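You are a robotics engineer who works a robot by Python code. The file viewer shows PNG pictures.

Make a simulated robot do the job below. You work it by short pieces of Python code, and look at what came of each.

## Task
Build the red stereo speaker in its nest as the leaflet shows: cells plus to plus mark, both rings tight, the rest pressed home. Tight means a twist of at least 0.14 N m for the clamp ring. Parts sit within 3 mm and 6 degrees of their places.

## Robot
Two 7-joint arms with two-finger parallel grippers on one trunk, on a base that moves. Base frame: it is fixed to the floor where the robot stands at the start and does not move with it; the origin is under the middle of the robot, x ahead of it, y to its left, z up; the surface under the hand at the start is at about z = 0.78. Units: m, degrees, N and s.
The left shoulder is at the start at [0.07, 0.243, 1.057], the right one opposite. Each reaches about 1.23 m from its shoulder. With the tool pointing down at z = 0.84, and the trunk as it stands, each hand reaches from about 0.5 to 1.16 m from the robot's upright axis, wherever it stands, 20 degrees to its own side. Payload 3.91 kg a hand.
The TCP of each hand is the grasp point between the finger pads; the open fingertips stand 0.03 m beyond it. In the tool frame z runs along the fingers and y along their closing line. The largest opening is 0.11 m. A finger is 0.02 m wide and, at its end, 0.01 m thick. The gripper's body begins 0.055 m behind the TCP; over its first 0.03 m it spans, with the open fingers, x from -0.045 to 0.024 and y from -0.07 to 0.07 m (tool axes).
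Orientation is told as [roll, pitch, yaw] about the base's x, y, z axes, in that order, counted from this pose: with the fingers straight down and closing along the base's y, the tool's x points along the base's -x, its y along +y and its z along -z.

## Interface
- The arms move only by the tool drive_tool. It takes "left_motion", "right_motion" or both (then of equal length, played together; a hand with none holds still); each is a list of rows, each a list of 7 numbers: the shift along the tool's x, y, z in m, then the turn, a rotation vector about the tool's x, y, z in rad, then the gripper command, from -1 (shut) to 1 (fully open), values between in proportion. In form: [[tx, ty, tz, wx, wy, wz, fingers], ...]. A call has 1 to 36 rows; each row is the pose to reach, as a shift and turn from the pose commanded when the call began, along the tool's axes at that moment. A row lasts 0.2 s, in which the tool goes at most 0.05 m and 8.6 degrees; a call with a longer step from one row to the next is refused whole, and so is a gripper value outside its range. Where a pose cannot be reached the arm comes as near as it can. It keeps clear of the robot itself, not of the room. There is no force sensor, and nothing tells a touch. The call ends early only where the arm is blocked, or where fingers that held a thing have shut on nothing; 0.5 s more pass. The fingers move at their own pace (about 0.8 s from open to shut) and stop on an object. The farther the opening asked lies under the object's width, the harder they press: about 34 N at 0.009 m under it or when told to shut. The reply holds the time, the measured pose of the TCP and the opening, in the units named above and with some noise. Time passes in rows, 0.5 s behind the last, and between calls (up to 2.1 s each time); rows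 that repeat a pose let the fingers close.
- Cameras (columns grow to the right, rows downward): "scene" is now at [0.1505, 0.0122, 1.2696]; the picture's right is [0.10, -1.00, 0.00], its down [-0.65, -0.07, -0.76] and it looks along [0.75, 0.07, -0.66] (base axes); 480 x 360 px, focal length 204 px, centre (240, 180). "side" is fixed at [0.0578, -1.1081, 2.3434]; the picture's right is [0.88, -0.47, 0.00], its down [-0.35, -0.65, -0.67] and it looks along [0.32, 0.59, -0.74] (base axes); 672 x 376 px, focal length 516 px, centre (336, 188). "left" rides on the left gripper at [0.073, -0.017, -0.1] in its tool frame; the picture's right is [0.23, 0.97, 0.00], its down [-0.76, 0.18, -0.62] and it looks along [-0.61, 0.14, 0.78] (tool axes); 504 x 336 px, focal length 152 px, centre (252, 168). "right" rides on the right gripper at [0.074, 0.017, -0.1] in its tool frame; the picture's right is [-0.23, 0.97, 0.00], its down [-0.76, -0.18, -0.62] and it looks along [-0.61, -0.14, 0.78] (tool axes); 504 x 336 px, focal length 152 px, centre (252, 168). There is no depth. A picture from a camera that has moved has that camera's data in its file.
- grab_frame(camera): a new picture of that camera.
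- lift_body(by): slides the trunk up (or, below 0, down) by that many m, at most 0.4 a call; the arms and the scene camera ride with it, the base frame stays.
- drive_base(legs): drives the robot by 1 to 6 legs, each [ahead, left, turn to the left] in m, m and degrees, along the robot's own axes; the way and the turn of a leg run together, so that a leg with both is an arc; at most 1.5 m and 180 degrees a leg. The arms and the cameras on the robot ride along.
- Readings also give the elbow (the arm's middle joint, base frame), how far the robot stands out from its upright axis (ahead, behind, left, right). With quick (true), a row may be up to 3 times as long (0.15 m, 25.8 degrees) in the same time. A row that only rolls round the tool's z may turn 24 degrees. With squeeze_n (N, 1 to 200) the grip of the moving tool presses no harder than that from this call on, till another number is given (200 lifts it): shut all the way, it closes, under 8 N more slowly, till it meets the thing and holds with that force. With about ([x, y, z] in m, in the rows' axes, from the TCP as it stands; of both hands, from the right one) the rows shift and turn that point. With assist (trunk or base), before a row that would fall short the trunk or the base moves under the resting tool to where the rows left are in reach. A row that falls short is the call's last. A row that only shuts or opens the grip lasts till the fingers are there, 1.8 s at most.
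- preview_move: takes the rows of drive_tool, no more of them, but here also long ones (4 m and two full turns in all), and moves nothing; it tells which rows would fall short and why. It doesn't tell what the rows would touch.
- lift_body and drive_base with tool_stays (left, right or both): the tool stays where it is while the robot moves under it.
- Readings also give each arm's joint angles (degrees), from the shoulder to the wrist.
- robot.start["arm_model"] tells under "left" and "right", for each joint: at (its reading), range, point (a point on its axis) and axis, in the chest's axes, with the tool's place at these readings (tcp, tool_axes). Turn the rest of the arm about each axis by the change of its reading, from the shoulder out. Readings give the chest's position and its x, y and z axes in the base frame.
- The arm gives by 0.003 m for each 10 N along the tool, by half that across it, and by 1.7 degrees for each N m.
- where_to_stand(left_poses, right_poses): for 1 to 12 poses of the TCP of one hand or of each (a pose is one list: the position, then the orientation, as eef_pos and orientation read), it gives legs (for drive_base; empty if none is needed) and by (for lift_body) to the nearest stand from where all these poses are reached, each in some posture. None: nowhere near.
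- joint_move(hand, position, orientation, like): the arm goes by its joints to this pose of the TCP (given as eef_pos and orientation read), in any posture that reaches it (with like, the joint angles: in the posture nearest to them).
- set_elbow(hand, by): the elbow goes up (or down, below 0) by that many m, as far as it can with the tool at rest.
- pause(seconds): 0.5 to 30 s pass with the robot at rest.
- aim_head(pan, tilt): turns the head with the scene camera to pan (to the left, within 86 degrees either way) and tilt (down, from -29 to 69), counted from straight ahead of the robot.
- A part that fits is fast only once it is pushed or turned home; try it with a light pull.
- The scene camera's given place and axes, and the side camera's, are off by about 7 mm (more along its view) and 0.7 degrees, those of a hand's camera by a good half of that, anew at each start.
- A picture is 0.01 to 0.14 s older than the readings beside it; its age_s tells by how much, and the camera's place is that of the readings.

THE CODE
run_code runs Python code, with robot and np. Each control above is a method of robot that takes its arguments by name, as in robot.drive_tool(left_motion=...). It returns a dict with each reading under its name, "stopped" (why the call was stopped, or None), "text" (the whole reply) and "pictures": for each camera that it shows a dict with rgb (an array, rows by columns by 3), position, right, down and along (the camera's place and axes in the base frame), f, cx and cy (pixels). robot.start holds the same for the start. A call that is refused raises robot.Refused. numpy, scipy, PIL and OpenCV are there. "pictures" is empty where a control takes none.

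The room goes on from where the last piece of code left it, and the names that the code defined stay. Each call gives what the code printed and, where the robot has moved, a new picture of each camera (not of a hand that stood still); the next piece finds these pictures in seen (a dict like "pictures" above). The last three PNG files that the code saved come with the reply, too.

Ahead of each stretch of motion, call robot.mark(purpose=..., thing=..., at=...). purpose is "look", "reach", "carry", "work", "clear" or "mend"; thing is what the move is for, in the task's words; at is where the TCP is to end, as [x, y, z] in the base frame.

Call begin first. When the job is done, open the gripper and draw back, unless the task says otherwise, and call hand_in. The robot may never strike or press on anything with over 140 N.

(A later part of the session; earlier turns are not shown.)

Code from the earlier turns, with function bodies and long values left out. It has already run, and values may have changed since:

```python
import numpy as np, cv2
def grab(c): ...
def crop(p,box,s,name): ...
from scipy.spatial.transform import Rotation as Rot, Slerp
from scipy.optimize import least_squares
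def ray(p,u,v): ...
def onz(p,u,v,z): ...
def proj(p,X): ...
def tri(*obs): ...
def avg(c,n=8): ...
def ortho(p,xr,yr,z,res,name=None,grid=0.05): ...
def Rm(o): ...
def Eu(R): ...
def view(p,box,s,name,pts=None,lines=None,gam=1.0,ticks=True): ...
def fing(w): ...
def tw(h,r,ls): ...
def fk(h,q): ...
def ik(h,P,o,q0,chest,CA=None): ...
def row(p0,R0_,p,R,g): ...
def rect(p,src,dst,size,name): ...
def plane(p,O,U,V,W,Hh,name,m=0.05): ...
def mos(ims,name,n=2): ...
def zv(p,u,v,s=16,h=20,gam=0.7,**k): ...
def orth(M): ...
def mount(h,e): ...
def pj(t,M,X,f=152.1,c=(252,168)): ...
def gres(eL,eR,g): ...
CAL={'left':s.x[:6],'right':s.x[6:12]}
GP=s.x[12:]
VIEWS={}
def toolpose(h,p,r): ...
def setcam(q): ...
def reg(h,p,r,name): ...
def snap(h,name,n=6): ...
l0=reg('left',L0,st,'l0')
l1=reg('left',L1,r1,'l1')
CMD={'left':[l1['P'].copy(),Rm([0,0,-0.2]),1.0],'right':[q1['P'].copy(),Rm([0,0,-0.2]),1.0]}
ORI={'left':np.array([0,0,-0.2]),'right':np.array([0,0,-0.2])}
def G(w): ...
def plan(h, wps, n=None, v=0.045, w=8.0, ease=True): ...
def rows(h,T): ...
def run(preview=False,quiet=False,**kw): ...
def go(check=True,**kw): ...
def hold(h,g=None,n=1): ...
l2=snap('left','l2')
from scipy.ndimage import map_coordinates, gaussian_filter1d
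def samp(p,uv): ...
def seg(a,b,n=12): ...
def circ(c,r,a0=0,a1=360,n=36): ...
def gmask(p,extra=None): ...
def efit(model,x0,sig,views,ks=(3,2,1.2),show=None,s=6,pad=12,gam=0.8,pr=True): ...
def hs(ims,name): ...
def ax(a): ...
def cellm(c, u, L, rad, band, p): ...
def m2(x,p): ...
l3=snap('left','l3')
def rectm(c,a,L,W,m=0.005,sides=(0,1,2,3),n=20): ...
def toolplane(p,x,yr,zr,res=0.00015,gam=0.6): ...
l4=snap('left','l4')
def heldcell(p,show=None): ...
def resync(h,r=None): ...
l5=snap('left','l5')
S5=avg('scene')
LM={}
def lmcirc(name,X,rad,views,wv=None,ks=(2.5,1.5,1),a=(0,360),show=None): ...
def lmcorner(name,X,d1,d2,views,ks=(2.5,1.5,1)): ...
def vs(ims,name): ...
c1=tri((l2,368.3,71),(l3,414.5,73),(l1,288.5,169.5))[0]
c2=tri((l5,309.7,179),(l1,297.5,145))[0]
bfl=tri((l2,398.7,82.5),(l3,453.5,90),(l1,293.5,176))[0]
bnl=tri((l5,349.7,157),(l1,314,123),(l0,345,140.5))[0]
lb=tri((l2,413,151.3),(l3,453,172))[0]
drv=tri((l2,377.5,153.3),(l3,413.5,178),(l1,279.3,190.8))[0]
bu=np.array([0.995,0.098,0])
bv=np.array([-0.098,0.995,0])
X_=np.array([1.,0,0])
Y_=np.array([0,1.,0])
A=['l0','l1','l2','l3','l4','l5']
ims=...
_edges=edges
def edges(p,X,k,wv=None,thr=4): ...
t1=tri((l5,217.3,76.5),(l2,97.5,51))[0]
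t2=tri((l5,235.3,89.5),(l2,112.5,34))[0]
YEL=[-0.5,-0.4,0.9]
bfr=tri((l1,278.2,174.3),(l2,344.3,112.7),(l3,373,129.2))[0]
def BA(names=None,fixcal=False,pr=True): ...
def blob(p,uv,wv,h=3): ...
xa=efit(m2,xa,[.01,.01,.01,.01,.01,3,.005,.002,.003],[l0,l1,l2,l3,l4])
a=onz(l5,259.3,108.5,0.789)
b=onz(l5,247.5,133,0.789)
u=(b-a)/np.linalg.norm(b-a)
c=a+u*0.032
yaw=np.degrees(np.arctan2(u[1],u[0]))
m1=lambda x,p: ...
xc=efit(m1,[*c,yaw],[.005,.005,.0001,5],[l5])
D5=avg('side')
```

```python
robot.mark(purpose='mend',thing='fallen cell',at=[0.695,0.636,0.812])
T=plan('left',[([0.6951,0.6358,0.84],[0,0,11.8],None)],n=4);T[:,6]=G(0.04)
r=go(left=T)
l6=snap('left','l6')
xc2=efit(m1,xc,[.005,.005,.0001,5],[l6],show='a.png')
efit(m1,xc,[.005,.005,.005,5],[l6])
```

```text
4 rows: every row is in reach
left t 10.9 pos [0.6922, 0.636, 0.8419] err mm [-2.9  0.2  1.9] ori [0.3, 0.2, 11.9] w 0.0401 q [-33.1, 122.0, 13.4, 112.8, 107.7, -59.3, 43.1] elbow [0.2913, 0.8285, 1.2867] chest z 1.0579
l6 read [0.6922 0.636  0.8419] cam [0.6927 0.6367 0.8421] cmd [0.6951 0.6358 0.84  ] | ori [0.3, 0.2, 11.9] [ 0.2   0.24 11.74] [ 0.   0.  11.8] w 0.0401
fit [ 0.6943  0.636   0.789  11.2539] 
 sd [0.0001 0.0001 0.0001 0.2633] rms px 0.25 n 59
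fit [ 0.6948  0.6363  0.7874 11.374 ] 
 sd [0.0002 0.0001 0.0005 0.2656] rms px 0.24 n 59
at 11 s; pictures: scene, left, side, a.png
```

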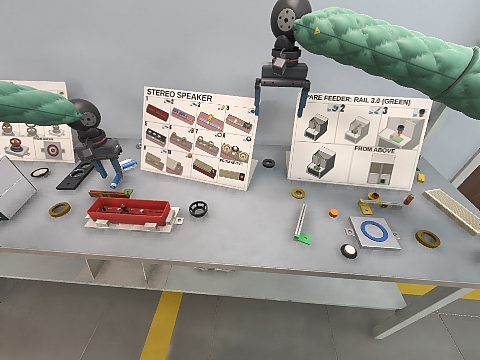

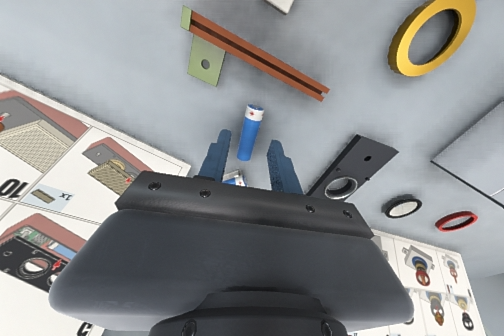

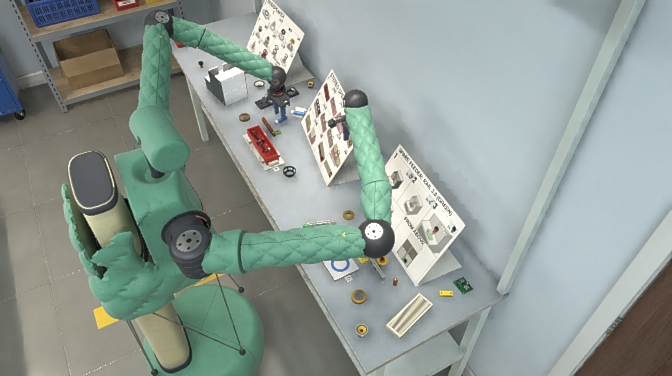

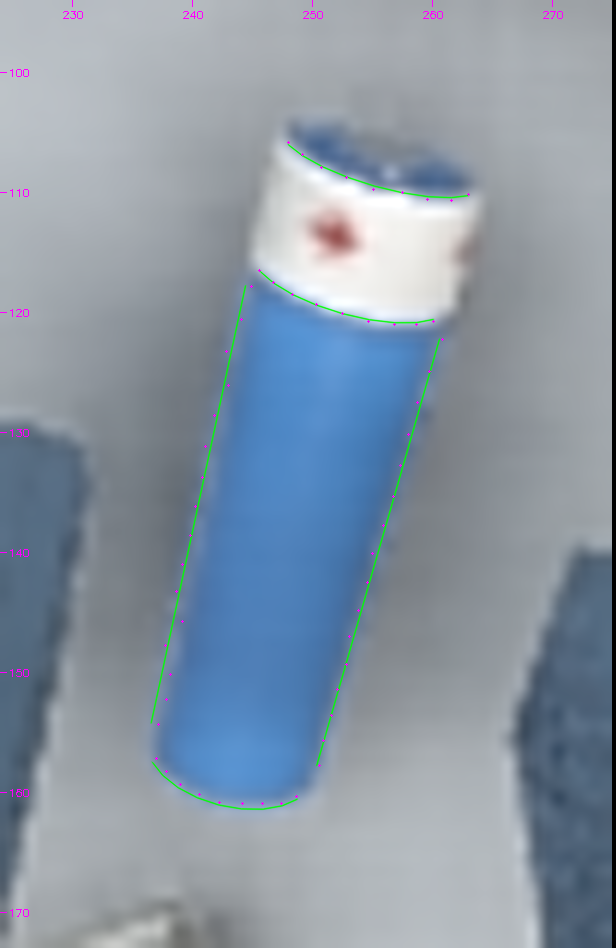

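```python
robot.mark(purpose='mend',thing='fallen cell',at=[0.6945,0.636,0.811])
T=plan('left',[([0.697,0.6355,0.8088],[0,0,11.3],G(0.03))],n=3);T=np.vstack([T,T[-1:]]);T[-1,6]=-1
r=go(left=T,squeeze_n=12)
l7=snap('left','l7');heldcell(l7)
robot.mark(purpose='carry',thing='first cell',at=[0.547,0.565,0.875])
r=go(left=plan('left',[(CMD['left'][0]+[0,0,0.025],None,None)],n=3),check=False)
l8=snap('left','l8');heldcell(l8)
hs([view(p,(215,95,295,195),6,None,gam=0.6) for p in(l4,l7,l8)],'a.png')
```

```text
4 rows: every row is in reach
left t 13.0 pos [0.6978, 0.636, 0.8094] err mm [0.8 0.5 0.6] ori [0.0, 0.0, 11.4] w 0.0175 q [-37.0, 122.4, 14.0, 111.9, 106.2, -56.2, 43.3] elbow [0.3114, 0.8253, 1.2727] chest z 1.0579
l7 read [0.6978 0.636  0.8094] cam [0.6981 0.6358 0.81  ] cmd [0.697  0.6355 0.8088] | ori [0.0, 0.0, 11.4] [ 0.05  0.04 11.42] [ 0.   0.  11.3] w 0.0175
fit [ 0.0035 -0.0002  0.0213  0.0025  0.5934] 
 sd [0.0008 0.0002 0.0014 0.2944 1.056 ] rms px 0.19 n 28
left t 13.9 pos [0.6965, 0.6354, 0.8331] err mm [-0.5 -0.1 -0.7] ori [-0.1, 0.0, 11.4] w 0.0175 q [-34.3, 121.9, 13.9, 112.3, 107.3, -58.4, 42.7] elbow [0.2954, 0.8274, 1.2809] chest z 1.0579
l8 read [0.6965 0.6354 0.8331] cam [0.6956 0.6362 0.8337] cmd [0.697  0.6355 0.8338] | ori [-0.1, 0.0, 11.4] [-0.09  0.06 11.46] [ 0.   0.  11.3] w 0.0175
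fit [ 0.0018  0.0003  0.0239  0.2621 -1.3132] 
 sd [0.0008 0.0002 0.0014 0.3161 1.0921] rms px 0.20 n 28
at 14 s; pictures: scene, left, side, a.png
```

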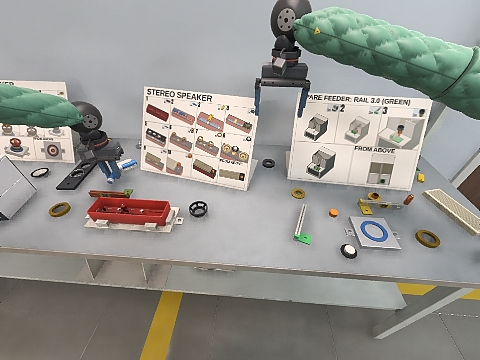

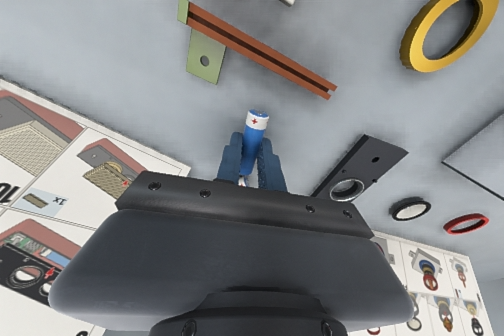

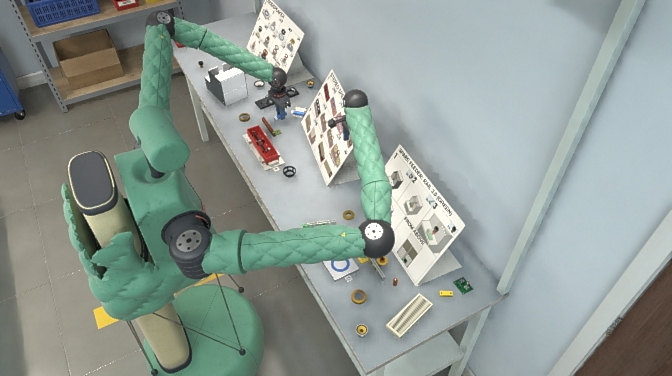

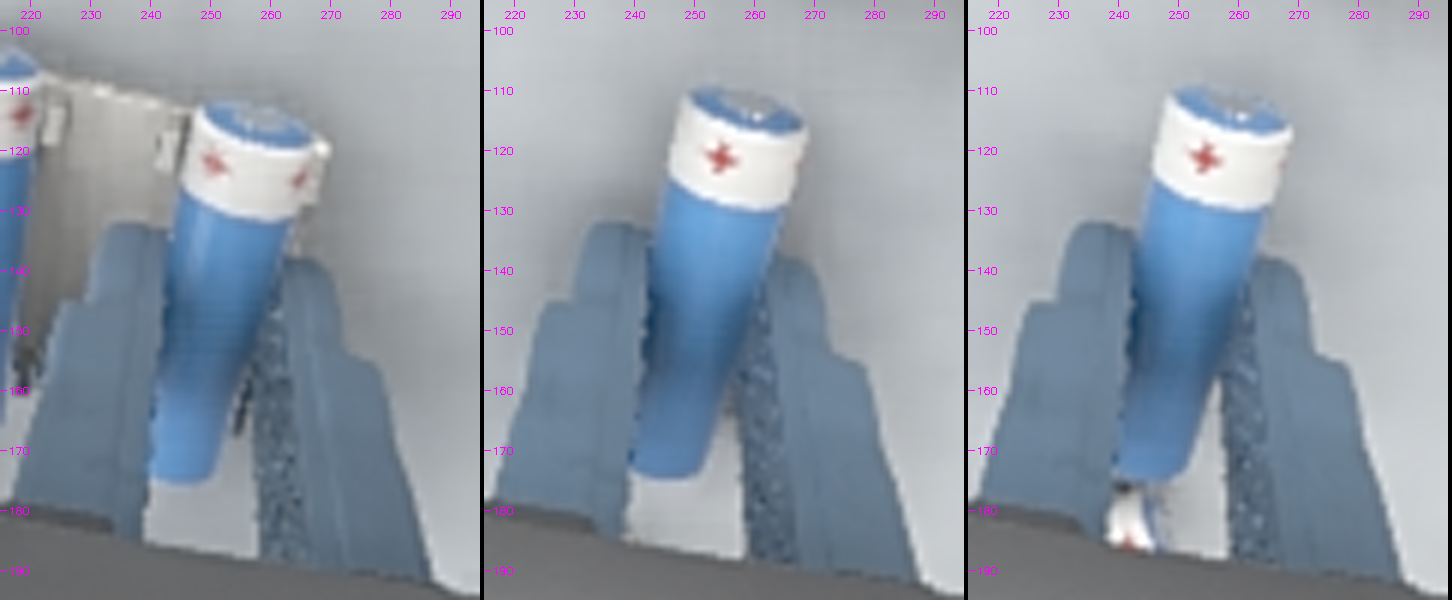

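```python
robot.mark(purpose='carry',thing='first cell',at=[0.547,0.568,0.872])
T=plan('left',[([0.675,0.63,0.88],25,None),([0.57,0.578,0.89],82,None),([0.5473,0.568,0.872],91.1,None)])
r=go(left=T)
l9=snap('left','l9');heldcell(l9)
view(l9,(180,0,350,190),7,'a.png',gam=0.6)
hs([view(p,(215,95,295,195),6,None,gam=0.6) for p in(l8,l9)],'b.png')
```

```text
12 rows: every row is in reach
left t 16.7 pos [0.5453, 0.5663, 0.8721] err mm [-2.  -1.7  0.1] ori [0.0, 0.2, 90.8] w 0.0175 q [-13.9, 131.0, -5.5, 134.1, 108.6, -47.9, 131.4] elbow [0.2231, 0.782, 1.3889] chest z 1.0584
l9 read [0.5453 0.5663 0.8721] cam [0.5443 0.5664 0.8716] cmd [0.5473 0.568  0.872 ] | ori [0.0, 0.2, 90.8] [-0.05  0.22 90.98] [ 0.   0.  91.1] w 0.0175
fit [ 0.0037 -0.0001  0.021  -0.0417  0.951 ] 
 sd [0.0008 0.0002 0.0012 0.2931 0.9512] rms px 0.15 n 29
at 17 s; pictures: scene, left, side, a.png, b.png
```

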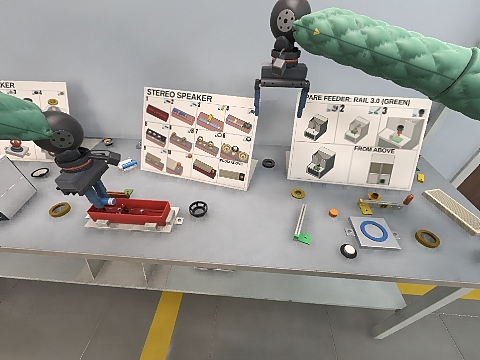

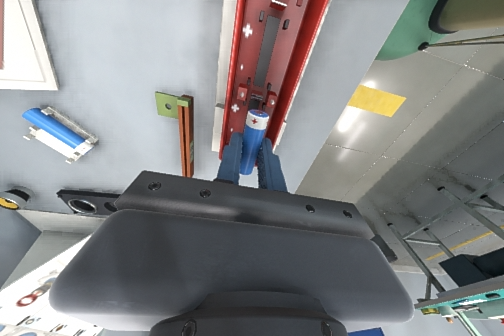

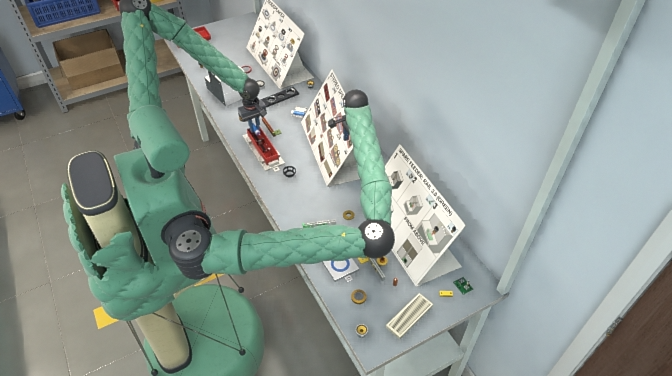

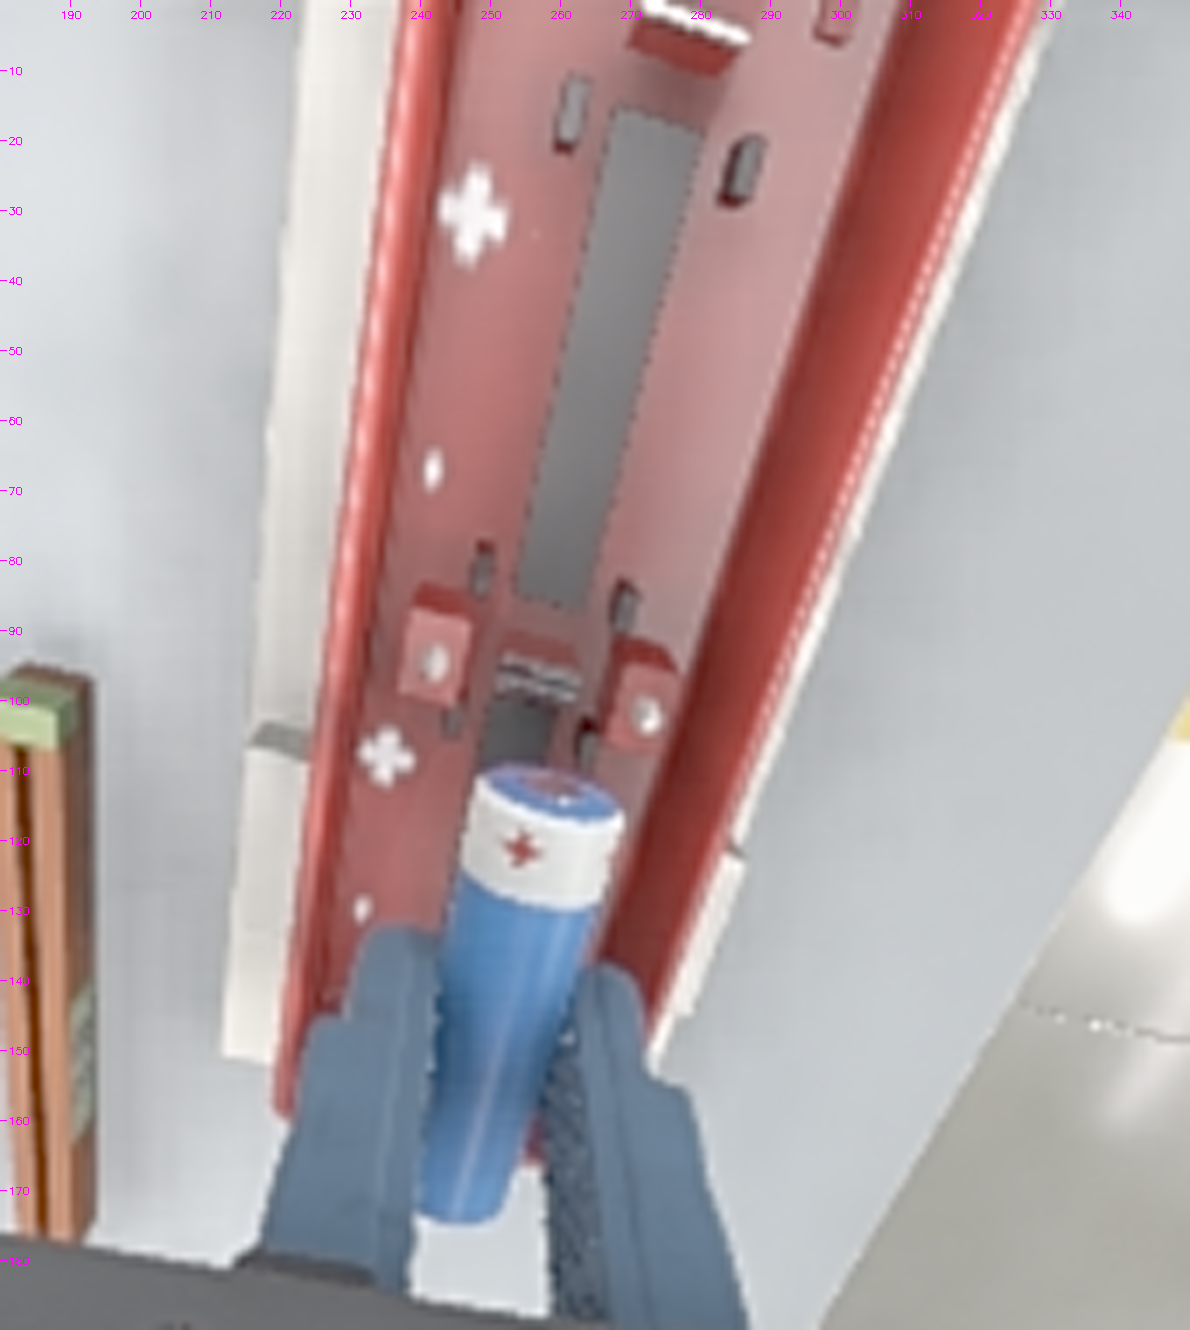

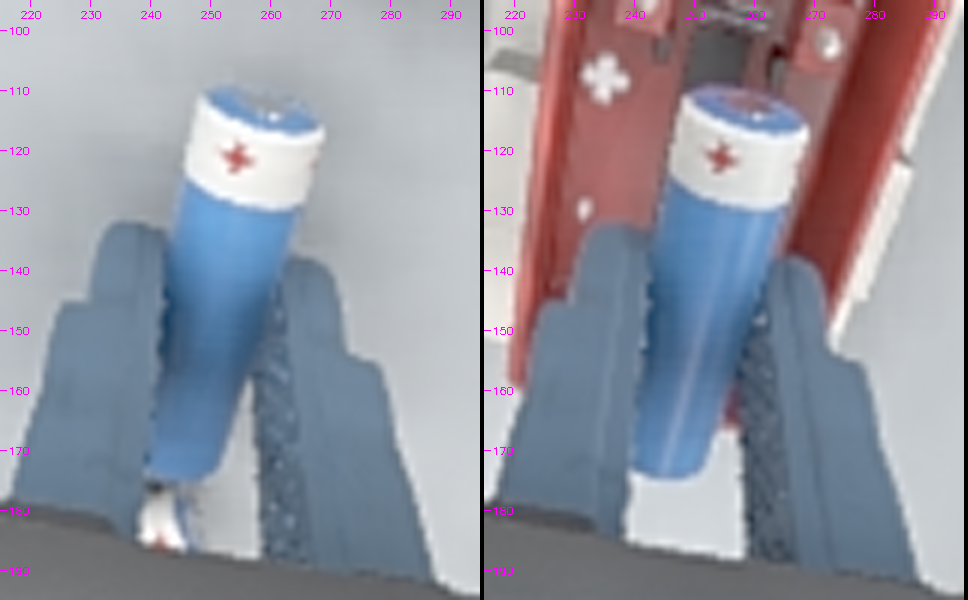

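```python
def lmblob(name,X,views,wv=(0,1,0),h=None,size=0.006,sg=0.25):
    for n in views:
        p=VIEWS[n];uv=proj(p,X);hh=h or max(2.5,1.15*np.abs(proj(p,circ(X,size))-uv).max())
        b=blob(p,uv,wv,hh);LM.setdefault(name,{'X':np.array(X,float),'o':{}})['o'][n]=(b,sg);print(name,n,np.round(b,1),np.round(b-uv,1),end=' | ')
    print()
lmblob('p1',onz(l9,235,108,0.789),['l0','l1','l9'],size=0.0055);lmblob('p2',onz(l9,247.5,30.5,0.789),['l0','l1','l9'],size=0.0055)
lmblob('m1',onz(l9,231.7,129.7,0.789),['l0','l1','l9'],size=0.003);lmblob('m2',onz(l9,241.7,67,0.789),['l0','l1','l9'],size=0.003)
BLd=(0.03*np.array([-0.19,-0.98,0]),0.03*np.array([0.49,-0.095,0.866]))
vs([lmcorner('t1',LM['t1']['X'],-0.018*X_,0.018*Y_,['l6','l7','l8','l9']),lmcorner('t2',LM['t2']['X'],-0.018*X_,-0.018*Y_,['l6','l7','l8','l9']),lmcorner('BL',LM['BL']['X'],*BLd,['l9']),
lmcorner('bnl',LM['bnl']['X'],0.03*bu,-0.03*bv,['l6','l7','l8'])],'b.png')
BA(['l6','l7','l8','l9'])
mos([ortho(l9,(0.51,0.585),(0.44,0.62),z,0.00013,None,0.01) for z in(0.789,0.807)],'a.png',1)
```

```text
p1 l0 [276.1 101.4] [-0.5  1.3] | p1 l1 [231.1  76.2] [-0.7  1. ] | p1 l9 [235.3 108.1] [0.3 0.1] | 
p2 l0 [250.8  95.4] [-0.3  1.3] | p2 l1 [202.1  69.2] [-0.4  1.2] | p2 l9 [247.8  30.8] [0.3 0.3] | 
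m1 l0 [285.9 103.5] [-0.5  1.2] | m1 l1 [242.1  78.6] [-1.1  0.7] | m1 l9 [231.7 129.9] [0.  0.2] | 
m2 l0 [261.   97.5] [-0.6  1. ] | m2 l1 [213.9  72. ] [-0.7  1.1] | m2 l9 [241.8  67.2] [0.1 0.2] | 
left [ 0.0007  0.0029 -0.0085 -0.0021  0.0073  0.0049] sd [0.0002 0.0004 0.0007 0.0016 0.0013 0.0013] [ 0.0767 -0.0172 -0.1085]
right [ 0.0022  0.0015  0.0101 -0.0013 -0.0025 -0.0074] sd [0.0003 0.0004 0.0007 0.0025 0.0022 0.0012] [ 0.0657  0.0177 -0.093 ]
g [ 0.0095  0.0301  0.0226 -0.0628  0.0253  0.0462  0.0006] rms 0.52483525149088
l6 dP mm [ 0.  -0.4 -0.2] deg [-0.03 -0.01  0.  ] P [0.6925 0.6359 0.8418] -cmd [-2.6  0.1  1.8]
l7 dP mm [-0.4  0.  -0.1] deg [-0.  0. -0.] P [0.6975 0.636  0.8096] -cmd [0.5 0.5 0.8]
l8 dP mm [ 0.  -0.2  0.4] deg [0.   0.01 0.03] P [0.6961 0.6356 0.8338] -cmd [-0.9  0.1 -0. ]
l9 dP mm [0.9 0.3 0.2] deg [ 0.01 -0.02  0.05] P [0.5457 0.5666 0.872 ] -cmd [-1.6 -1.4  0. ]
BL [0.7726 0.5839 0.7847] sd [0.4 0.4 0.9] maxres 1.2
bnl [0.6342 0.8153 0.7915] sd [0.5 1.3 1.3] maxres 1.1
t1 [0.6644 0.5579 0.7824] sd [0.3 0.3 0.9] maxres 1.2
t2 [0.6641 0.5859 0.783 ] sd [0.3 0.3 0.8] maxres 1.5
p1 [0.568  0.5505 0.7939] sd [0.4 0.6 1.9] maxres 0.8
p2 [0.569  0.4799 0.7945] sd [0.4 0.4 2.6] maxres 0.6
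m1 [0.5673 0.5786 0.7945] sd [0.4 0.7 1.7] maxres 0.8
m2 [0.5685 0.5084 0.7941] sd [0.4 0.4 2.4] maxres 0.9
at 17 s; pictures: b.png, a.png
```

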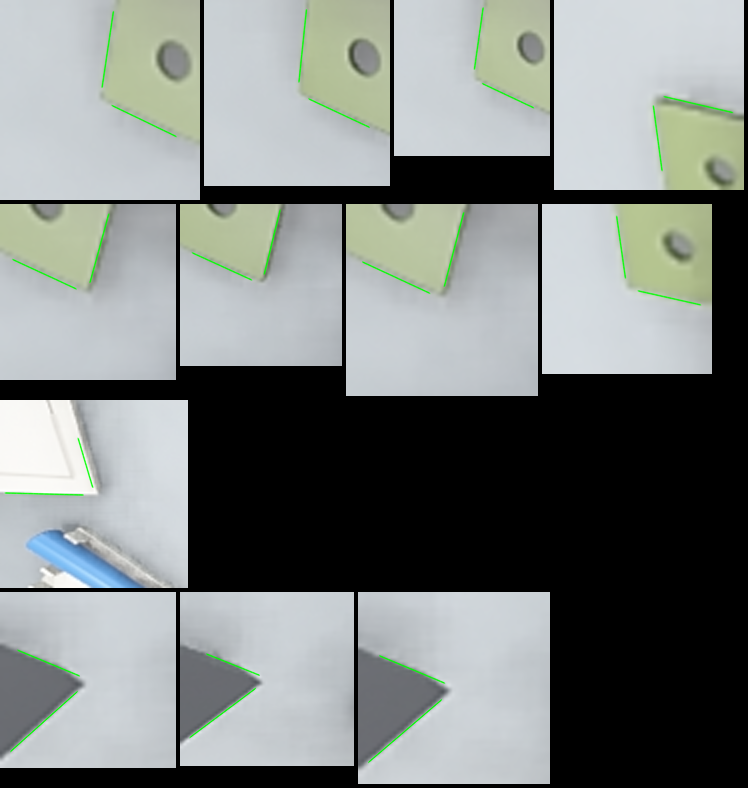

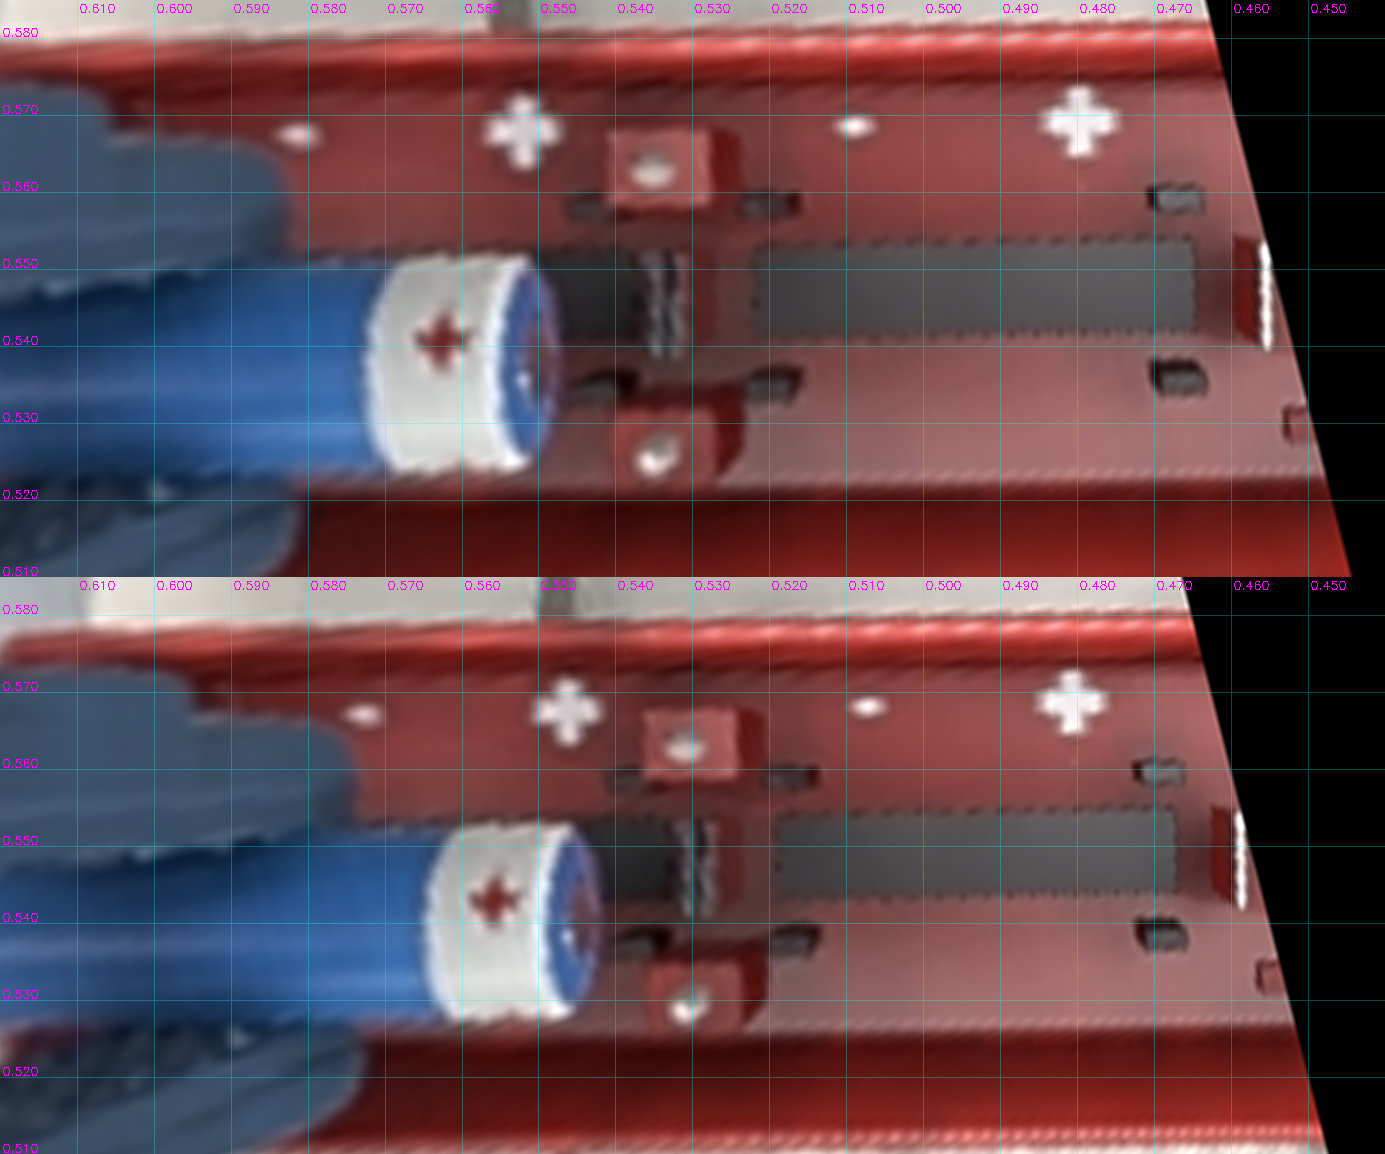

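```python
def outer(p):
    o=[]
    for s in(-1,1):
        q=dict(p);q['mask']=np.zeros((336,504),np.uint8)
        m=lambda x,p:[seg([0.0094,x[0],-0.003],[0.0094,x[0],-0.016],12)@p['R'].T+p['P']]
        o.append(efit(m,[s*(p['w']/2+0.0143)],[.003],[q],ks=(1.5,1),pr=False)[0]*s-p['w']/2)
    return np.round(np.array(o)*1000,2)
for n in('l0','l1','l2','l3','l4','l5','l6','l7','l8','q0','q1'): print(n,VIEWS[n]['w'],outer(VIEWS[n]))
xa=efit(m2,xa,[.01,.01,.01,.01,.01,3,.005,.002,.003],[l0,l1,l2,l3,l4])
m1b=lambda x,p:cellm(x[:3],ax(x[3])[0],x[4],0.009,0.011,p)
xc3=efit(m1b,[*xc2,0.064],[.005,.005,.005,5,.003],[l5,l6,l7]);print(l7['R'].T@(xc3[:3]-l7['P']))
def shellrim(x,p):
    u,v=ax(x[3]);c=x[:3];d=p['position']-c;sd=[i for i,k in enumerate((d@v<x[5]/2,-d@v<x[5]/2,d@u<x[4]/2,-d@u<x[4]/2)) if k]
    return rectm(c,x[3],x[4],x[5],sides=sd,n=30)
l9['mask']=gmask(l9,[np.array([[a,b,c] for a in(-.03,.038) for b in(-.009,.009) for c in(.012,.03)])@l9['R'].T+l9['P']])
xs=efit(shellrim,[0.5485,0.497,0.831,91,0.212,0.058],[.005,.005,.005,2,.005,.003],[l0,l1,l5,l9],show='a.png')
```

```text
l0 0.1099 [14.56 14.64]
l1 0.1099 [14.56 14.66]
l2 0.032 [14.46 14.51]
l3 0.032 [13.76 14.54]
l4 0.017 [14.88 14.56]
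l5 0.0 [13.99 13.41]
l6 0.0401 [14.48 14.49]
l7 0.0175 [14.69 14.6 ]
l8 0.0175 [14.63 14.53]
q0 0.11 [14.81 14.54]
q1 0.11 [14.79 14.6 ]
fit [  0.8097   0.6661   0.7824   0.6369   0.7946 -43.2181   0.0639   0.009    0.0109] 
 sd [0.0001 0.0001 0.0001 0.0001 0.0002 0.1077 0.0001 0.     0.0001] rms px 0.19 n 475
fit [ 0.6947  0.6359  0.7872 11.3808  0.0641] 
 sd [0.0004 0.0002 0.0007 0.1849 0.0004] rms px 0.23 n 124
[0.0028 0.0005 0.0224]
fit [ 0.5475  0.4962  0.8274 90.9475  0.2139  0.0614] 
 sd [0.0001 0.0001 0.0006 0.0736 0.0004 0.0003] rms px 0.29 n 156
at 17 s; pictures: a.png
```

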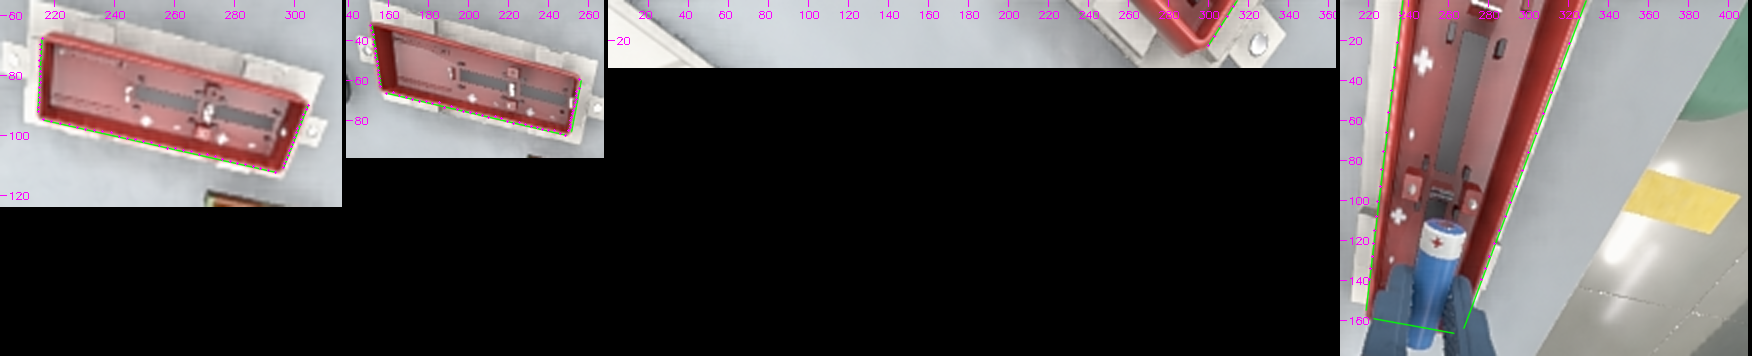

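```python
def down(h,p,o=None,n=4,g=None):
    # straight, slowing to a crawl so the arm settles
    a=np.r_[CMD[h][0],ORI[h],CMD[h][2]];b=np.r_[p,ORI[h] if o is None else ([0,0,o] if np.isscalar(o) else o),CMD[h][2] if g is None else g]
    s=1-(1-np.arange(1,n+1)/n)**2.5
    T=a+s[:,None]*(b-a);T[:,6]=b[6];return T
robot.mark(purpose='carry',thing='first cell',at=[0.547,0.567,0.824])
r=go(left=down('left',[0.5471,0.567,0.843],91.0,n=5))
l10=snap('left','l10')
def marks(n,ks=('p1','p2','m1','m2')):
    for k in ks:
        uv=proj(VIEWS[n],LM[k]['X'])
        if 6<uv[1]<200: lmblob(k,LM[k]['X'],[n],size=0.0055 if k[0]=='p' else 0.003,sg=0.15)
marks('l10',('p1','p2','m2'))
lmcorner('t2',LM['t2']['X'],-0.018*X_,-0.018*Y_,['l10']);lmcorner('BL',LM['BL']['X'],*BLd,['l10'])
BA(['l10'])
view(l10,(190,0,350,190),7,'a.png',gam=0.6)
```

```text
5 rows: every row is in reach
left t 18.7 pos [0.5461, 0.5655, 0.8421] err mm [-1.  -1.5 -0.9] ori [0.1, 0.2, 90.8] w 0.0175 q [-18.1, 130.8, -5.1, 133.9, 104.9, -45.2, 133.9] elbow [0.2485, 0.7822, 1.3805] chest z 1.0584
l10 read [0.5461 0.5655 0.8421] cam [0.546  0.5659 0.8431] cmd [0.5471 0.567  0.843 ] | ori [0.1, 0.2, 90.8] [ 0.14  0.2  90.83] [ 0.  0. 91.] w 0.0175
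p1 l10 [233.5 118.2] [0.5 0.2] | 
p2 l10 [247.6  29.5] [0.5 0.3] | 
m2 l10 [240.8  72.3] [0.4 0.3] | 
left [ 0.0008  0.003  -0.0088 -0.0017  0.0069  0.005 ] sd [0.0002 0.0004 0.0007 0.0016 0.0013 0.0013] [ 0.0767 -0.0171 -0.1087]
right [ 0.0022  0.0016  0.0099 -0.0008 -0.0023 -0.0075] sd [0.0003 0.0004 0.0007 0.0024 0.0022 0.0012] [ 0.0658  0.0177 -0.0933]
g [ 0.0095  0.0301  0.0227 -0.063   0.0253  0.0462  0.0006] rms 0.5351933846594473
l10 dP mm [ 0.3 -0.2  0.1] deg [-0.   -0.04 -0.03] P [0.5464 0.5655 0.8427] -cmd [-0.7 -1.5 -0.3]
BL [0.7725 0.5837 0.7845] sd [0.3 0.3 0.8] maxres 1.3
t2 [0.6639 0.5859 0.7834] sd [0.3 0.3 0.8] maxres 1.5
p1 [0.5678 0.5504 0.794 ] sd [0.3 0.6 1.6] maxres 0.8
p2 [0.5688 0.4796 0.7945] sd [0.3 0.4 2.5] maxres 0.4
m2 [0.5684 0.5083 0.794 ] sd [0.3 0.4 2.2] maxres 0.8
at 19 s; pictures: scene, left, side, a.png
```

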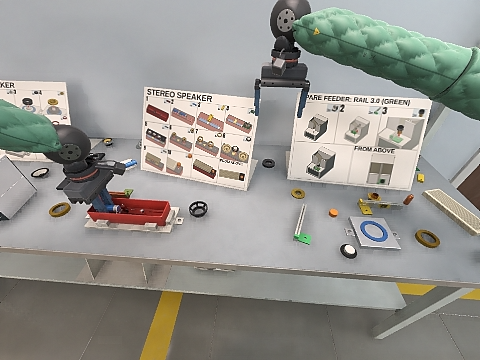

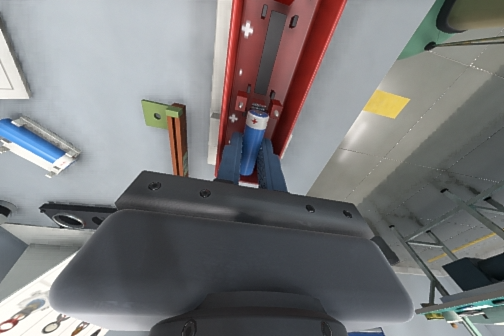

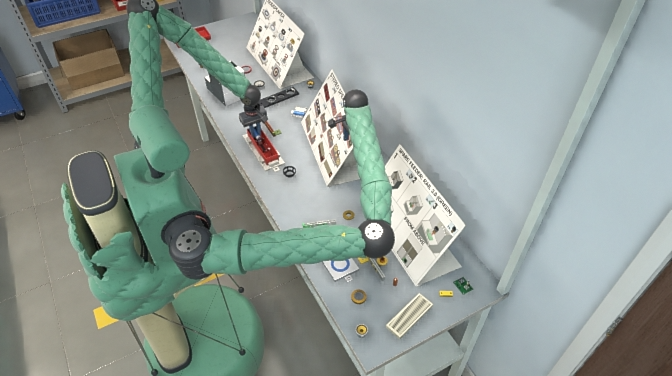

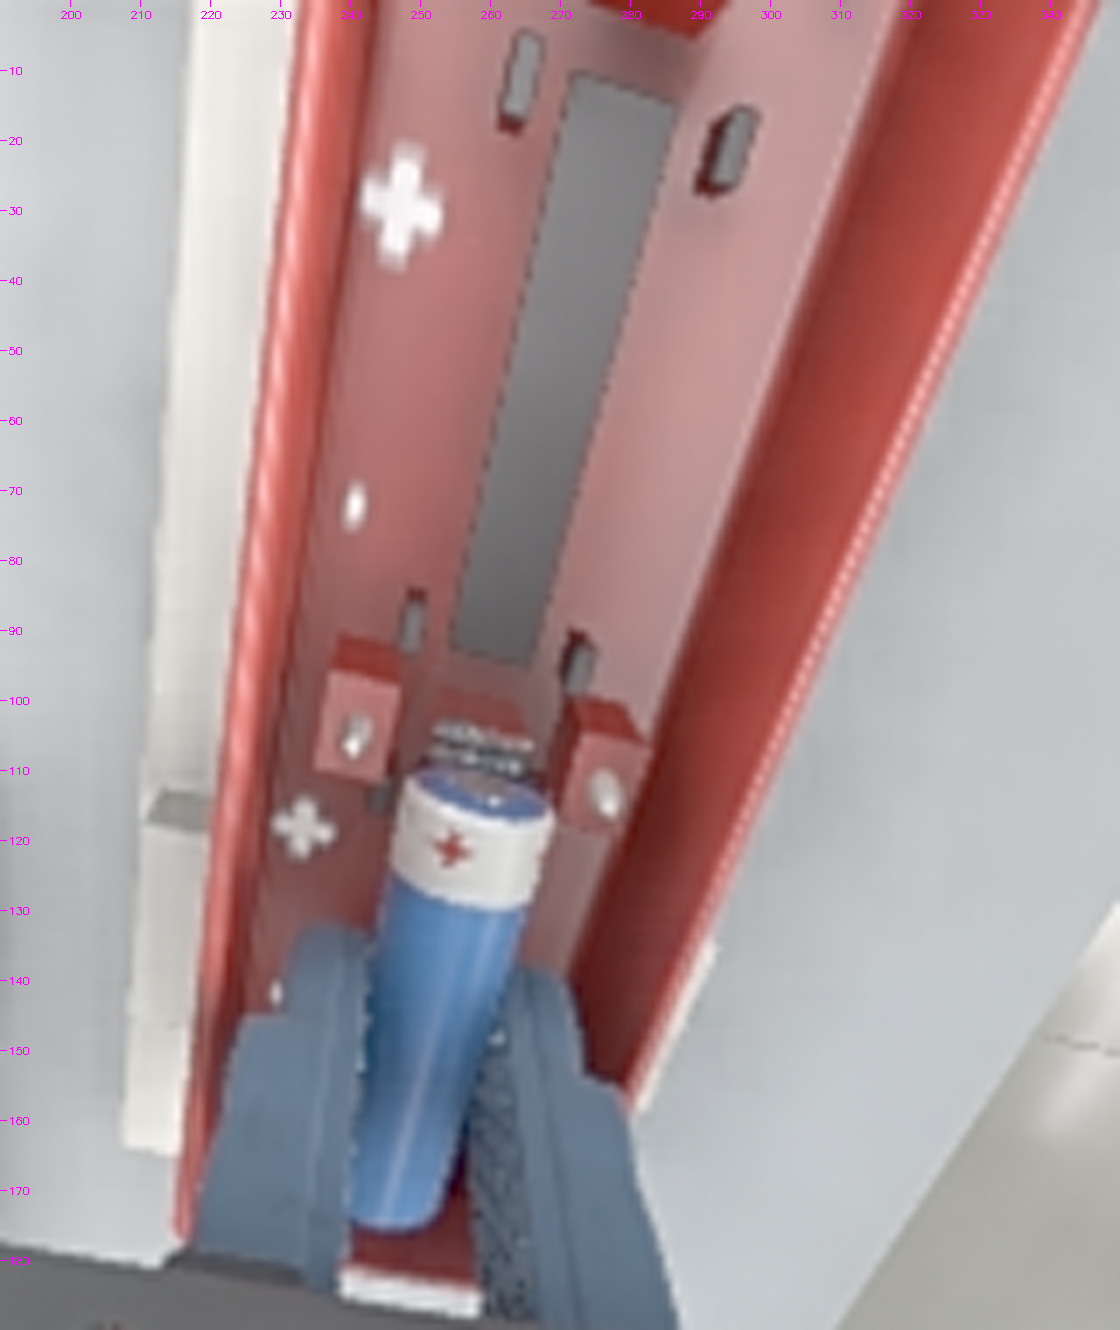

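```python
mos([ortho(l10,(0.51,0.585),(0.44,0.62),z,0.00013,None,0.01) for z in(0.7935,0.808)],'a.png',1)
strip=lambda x,p:rectm([x[0],x[1],0.7935],x[2],x[3],x[4],m=0.001)
for p in(l9,l10): efit(strip,[0.5483,0.4933,91,0.056,0.012],[.002,.002,1,.002,.002],[p],ks=(1.5,1))
print(l10['P']+l10['R']@[0.0028,0,0.0224])
```

```text
fit [ 0.5479  0.4935 91.1369  0.0561  0.0126] 
 sd [0.0001 0.0001 0.2121 0.0001 0.0001] rms px 0.24 n 60
fit [ 0.5477  0.4934 90.8149  0.0566  0.0124] 
 sd [0.0001 0.0001 0.1811 0.0001 0.0001] rms px 0.25 n 60
[0.5464 0.5626 0.8203]
at 19 s; pictures: a.png
```

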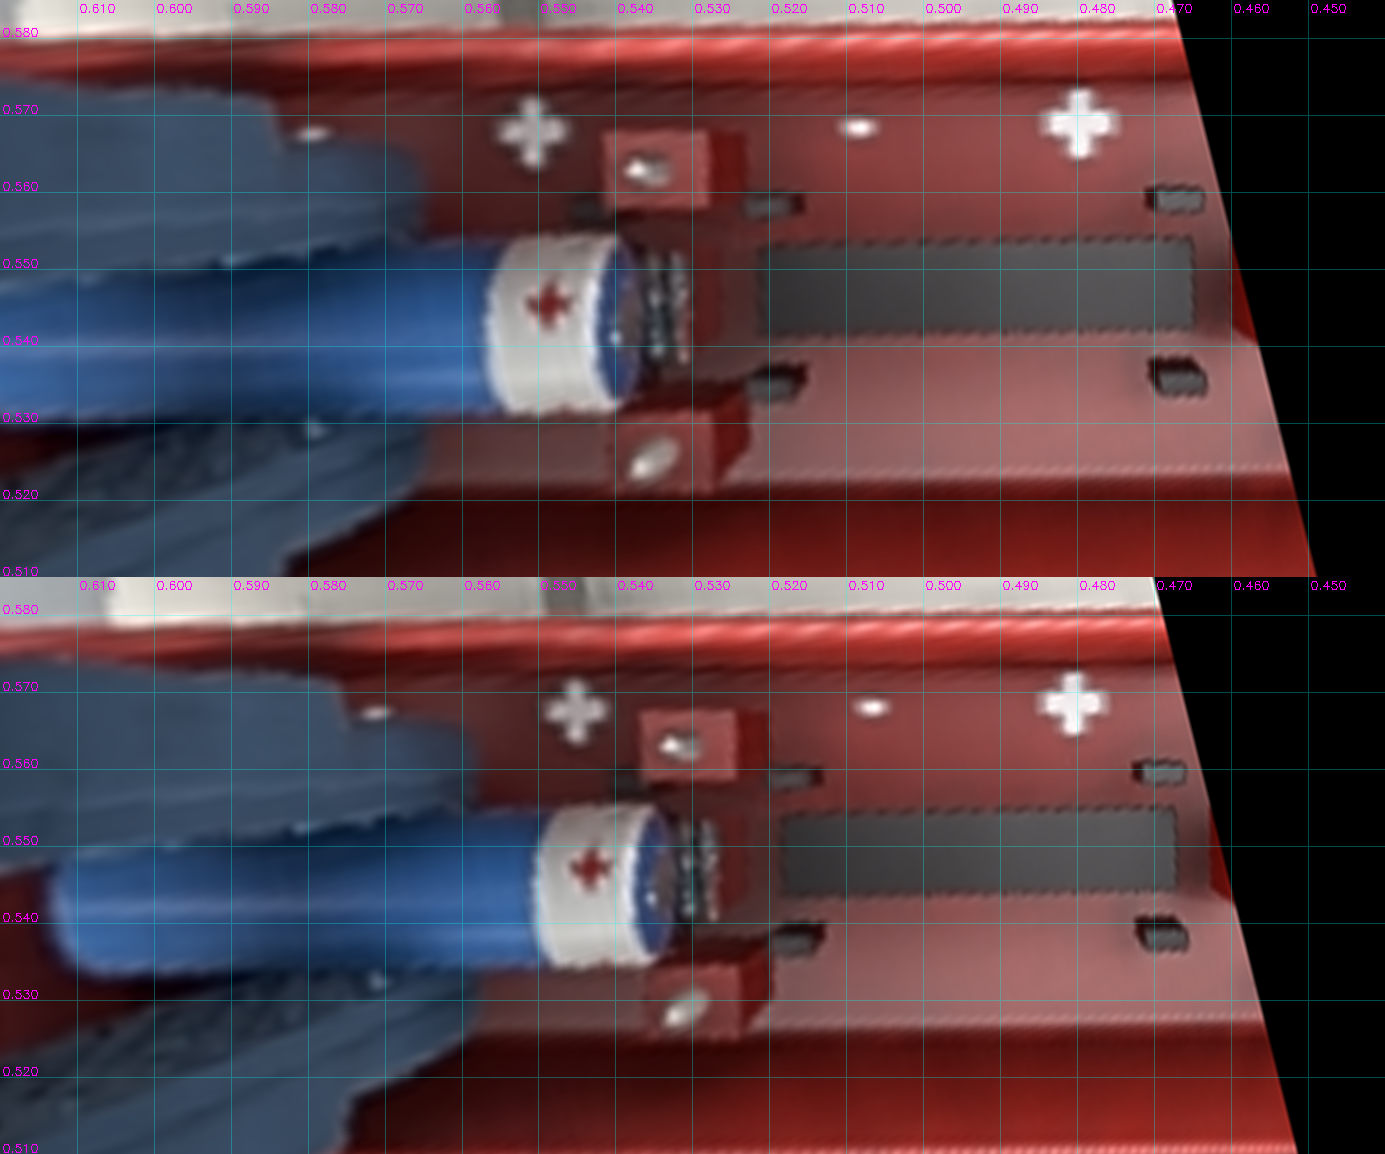

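```python
def locate(n,pr=True):
    # pose of one view from the known landmarks it sees
    q=VIEWS[n];ob=[(LM[k]['X'],)+LM[k]['o'][n] for k in LM if n in LM[k]['o']]
    def f(x):
        q['P']=q['P0']+x[:3];q['R']=Rot.from_rotvec(x[3:]).as_matrix()@q['R0'];setcam(q)
        return np.r_[np.ravel([(proj(q,X)-uv)/sg for X,uv,sg in ob]),x/[.0005,.0005,.0005,.0013,.0013,.0013]]
    s=least_squares(f,np.zeros(6),x_scale=.001,loss='soft_l1',f_scale=2);f(s.x)
    if pr: print(n,'P',q['P'],'-cmd',np.round((q['P']-q['cmd'][0])*1000,1),'ori',np.round(Eu(q['R']),2),'res',np.round(np.abs(s.fun[:-6]).max(),1))
    return q['P']
robot.mark(purpose='carry',thing='first cell',at=[0.547,0.567,0.824])
c=CMD['left'][0]+[0.0002,0.0018,0]
T=np.array([np.r_[c[:2],z,0,0,91.1,-1] for z in(0.842,0.840,0.836,0.831,0.827,0.824)])
r=go(left=T)
l11=snap('left','l11');marks('l11',('p1','p2','m2'));locate('l11')
hs([view(p,(205,70,305,195),7,None,gam=0.6) for p in(l10,l11)],'a.png')
```

```text
6 rows: every row is in reach
left t 20.3 pos [0.5461, 0.5665, 0.8269] err mm [-1.2 -2.3  2.9] ori [0.0, -0.1, 91.3] w 0.0175 q [-20.5, 130.9, -5.0, 133.6, 102.8, -43.8, 135.7] elbow [0.258, 0.7829, 1.376] chest z 1.0579
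l11 read [0.5461 0.5665 0.8269] cam [0.5463 0.5673 0.8265] cmd [0.5473 0.5688 0.824 ] | ori [0.0, -0.1, 91.3] [ 0.07 -0.26 91.28] [ 0.   0.  91.1] w 0.0175
p1 l11 [232.9 122.8] [0.5 0.2] | 
p2 l11 [249.6  24.4] [0.8 0.2] | 
m2 l11 [241.4  72.8] [0.7 0.3] | 
l11 P [0.5467 0.5669 0.8266] -cmd [-0.6 -1.9  2.6] ori [ 0.03 -0.18 91.31] res 0.3
at 20 s; pictures: scene, left, side, a.png
```

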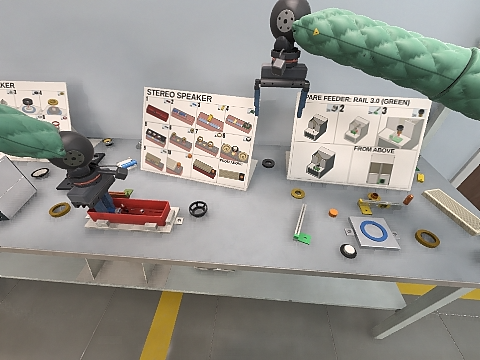

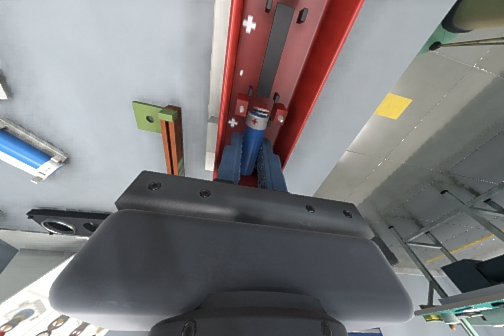

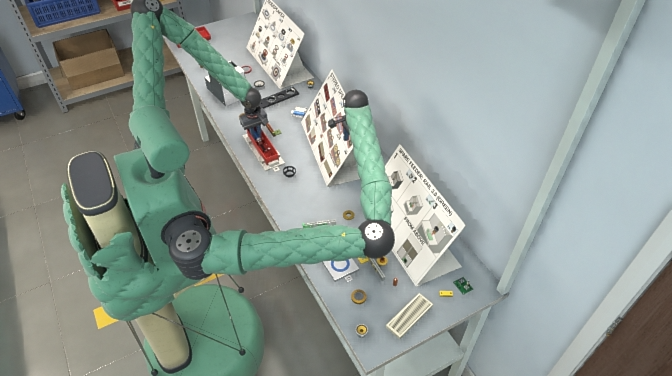

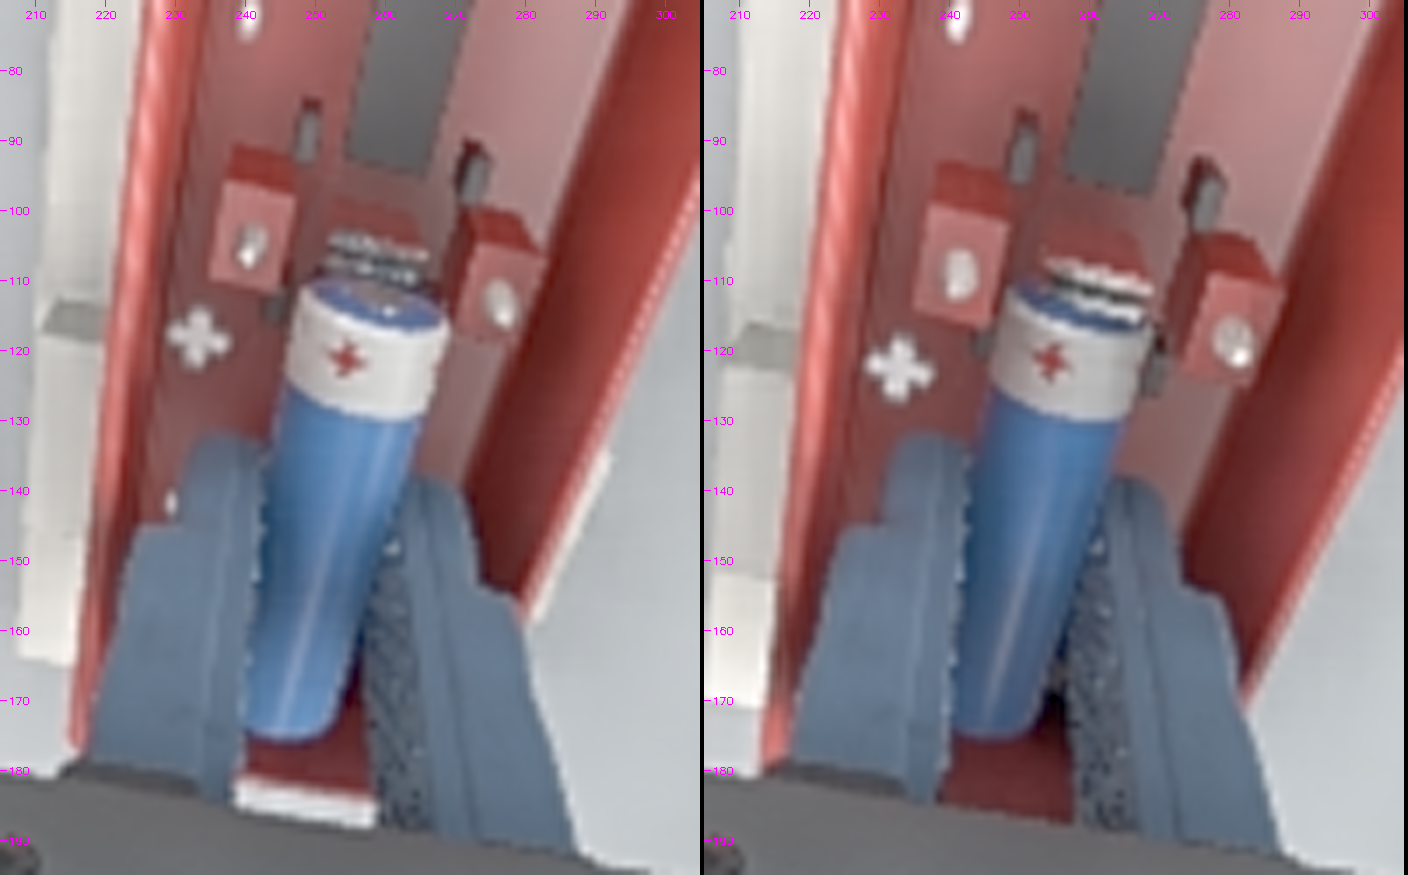

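```python
robot.mark(purpose='work',thing='first cell',at=[0.547,0.567,0.823])
def zrows(h,zs,g=None,xy=None): return np.array([np.r_[CMD[h][0][:2] if xy is None else xy,z,ORI[h],CMD[h][2] if g is None else g] for z in zs])
r=go(left=zrows('left',(0.823,0.821,0.819,0.817,0.816)),squeeze_n=25,check=False)
l12=snap('left','l12');marks('l12',('p1','p2','m2'));locate('l12')
hs([view(p,(205,70,305,195),7,None,gam=0.6) for p in(l11,l12)],'a.png')
```

```text
left t 21.6 pos [0.5467, 0.5673, 0.8241] err mm [-0.6 -1.5  8.1] ori [0.0, -0.4, 91.1] w 0.0172 q [-20.9, 131.5, -5.1, 133.5, 102.8, -43.2, 135.7] elbow [0.2648, 0.7806, 1.3781] chest z 1.0581
l12 read [0.5467 0.5673 0.8241] cam [0.5462 0.5673 0.8253] cmd [0.5473 0.5688 0.816 ] | ori [0.0, -0.4, 91.1] [ 0.09 -0.43 91.26] [ 0.   0.  91.1] w 0.0172
p1 l12 [232.7 123.6] [0.2 0.6] | 
p2 l12 [249.4  24.1] [0.4 1.2] | 
m2 l12 [241.1  73.3] [0.2 1. ] | 
l12 P [0.5468 0.5668 0.8246] -cmd [-0.5 -2.   8.6] ori [ 0.04 -0.42 91.19] res 0.9
at 22 s; pictures: scene, side, a.png
```

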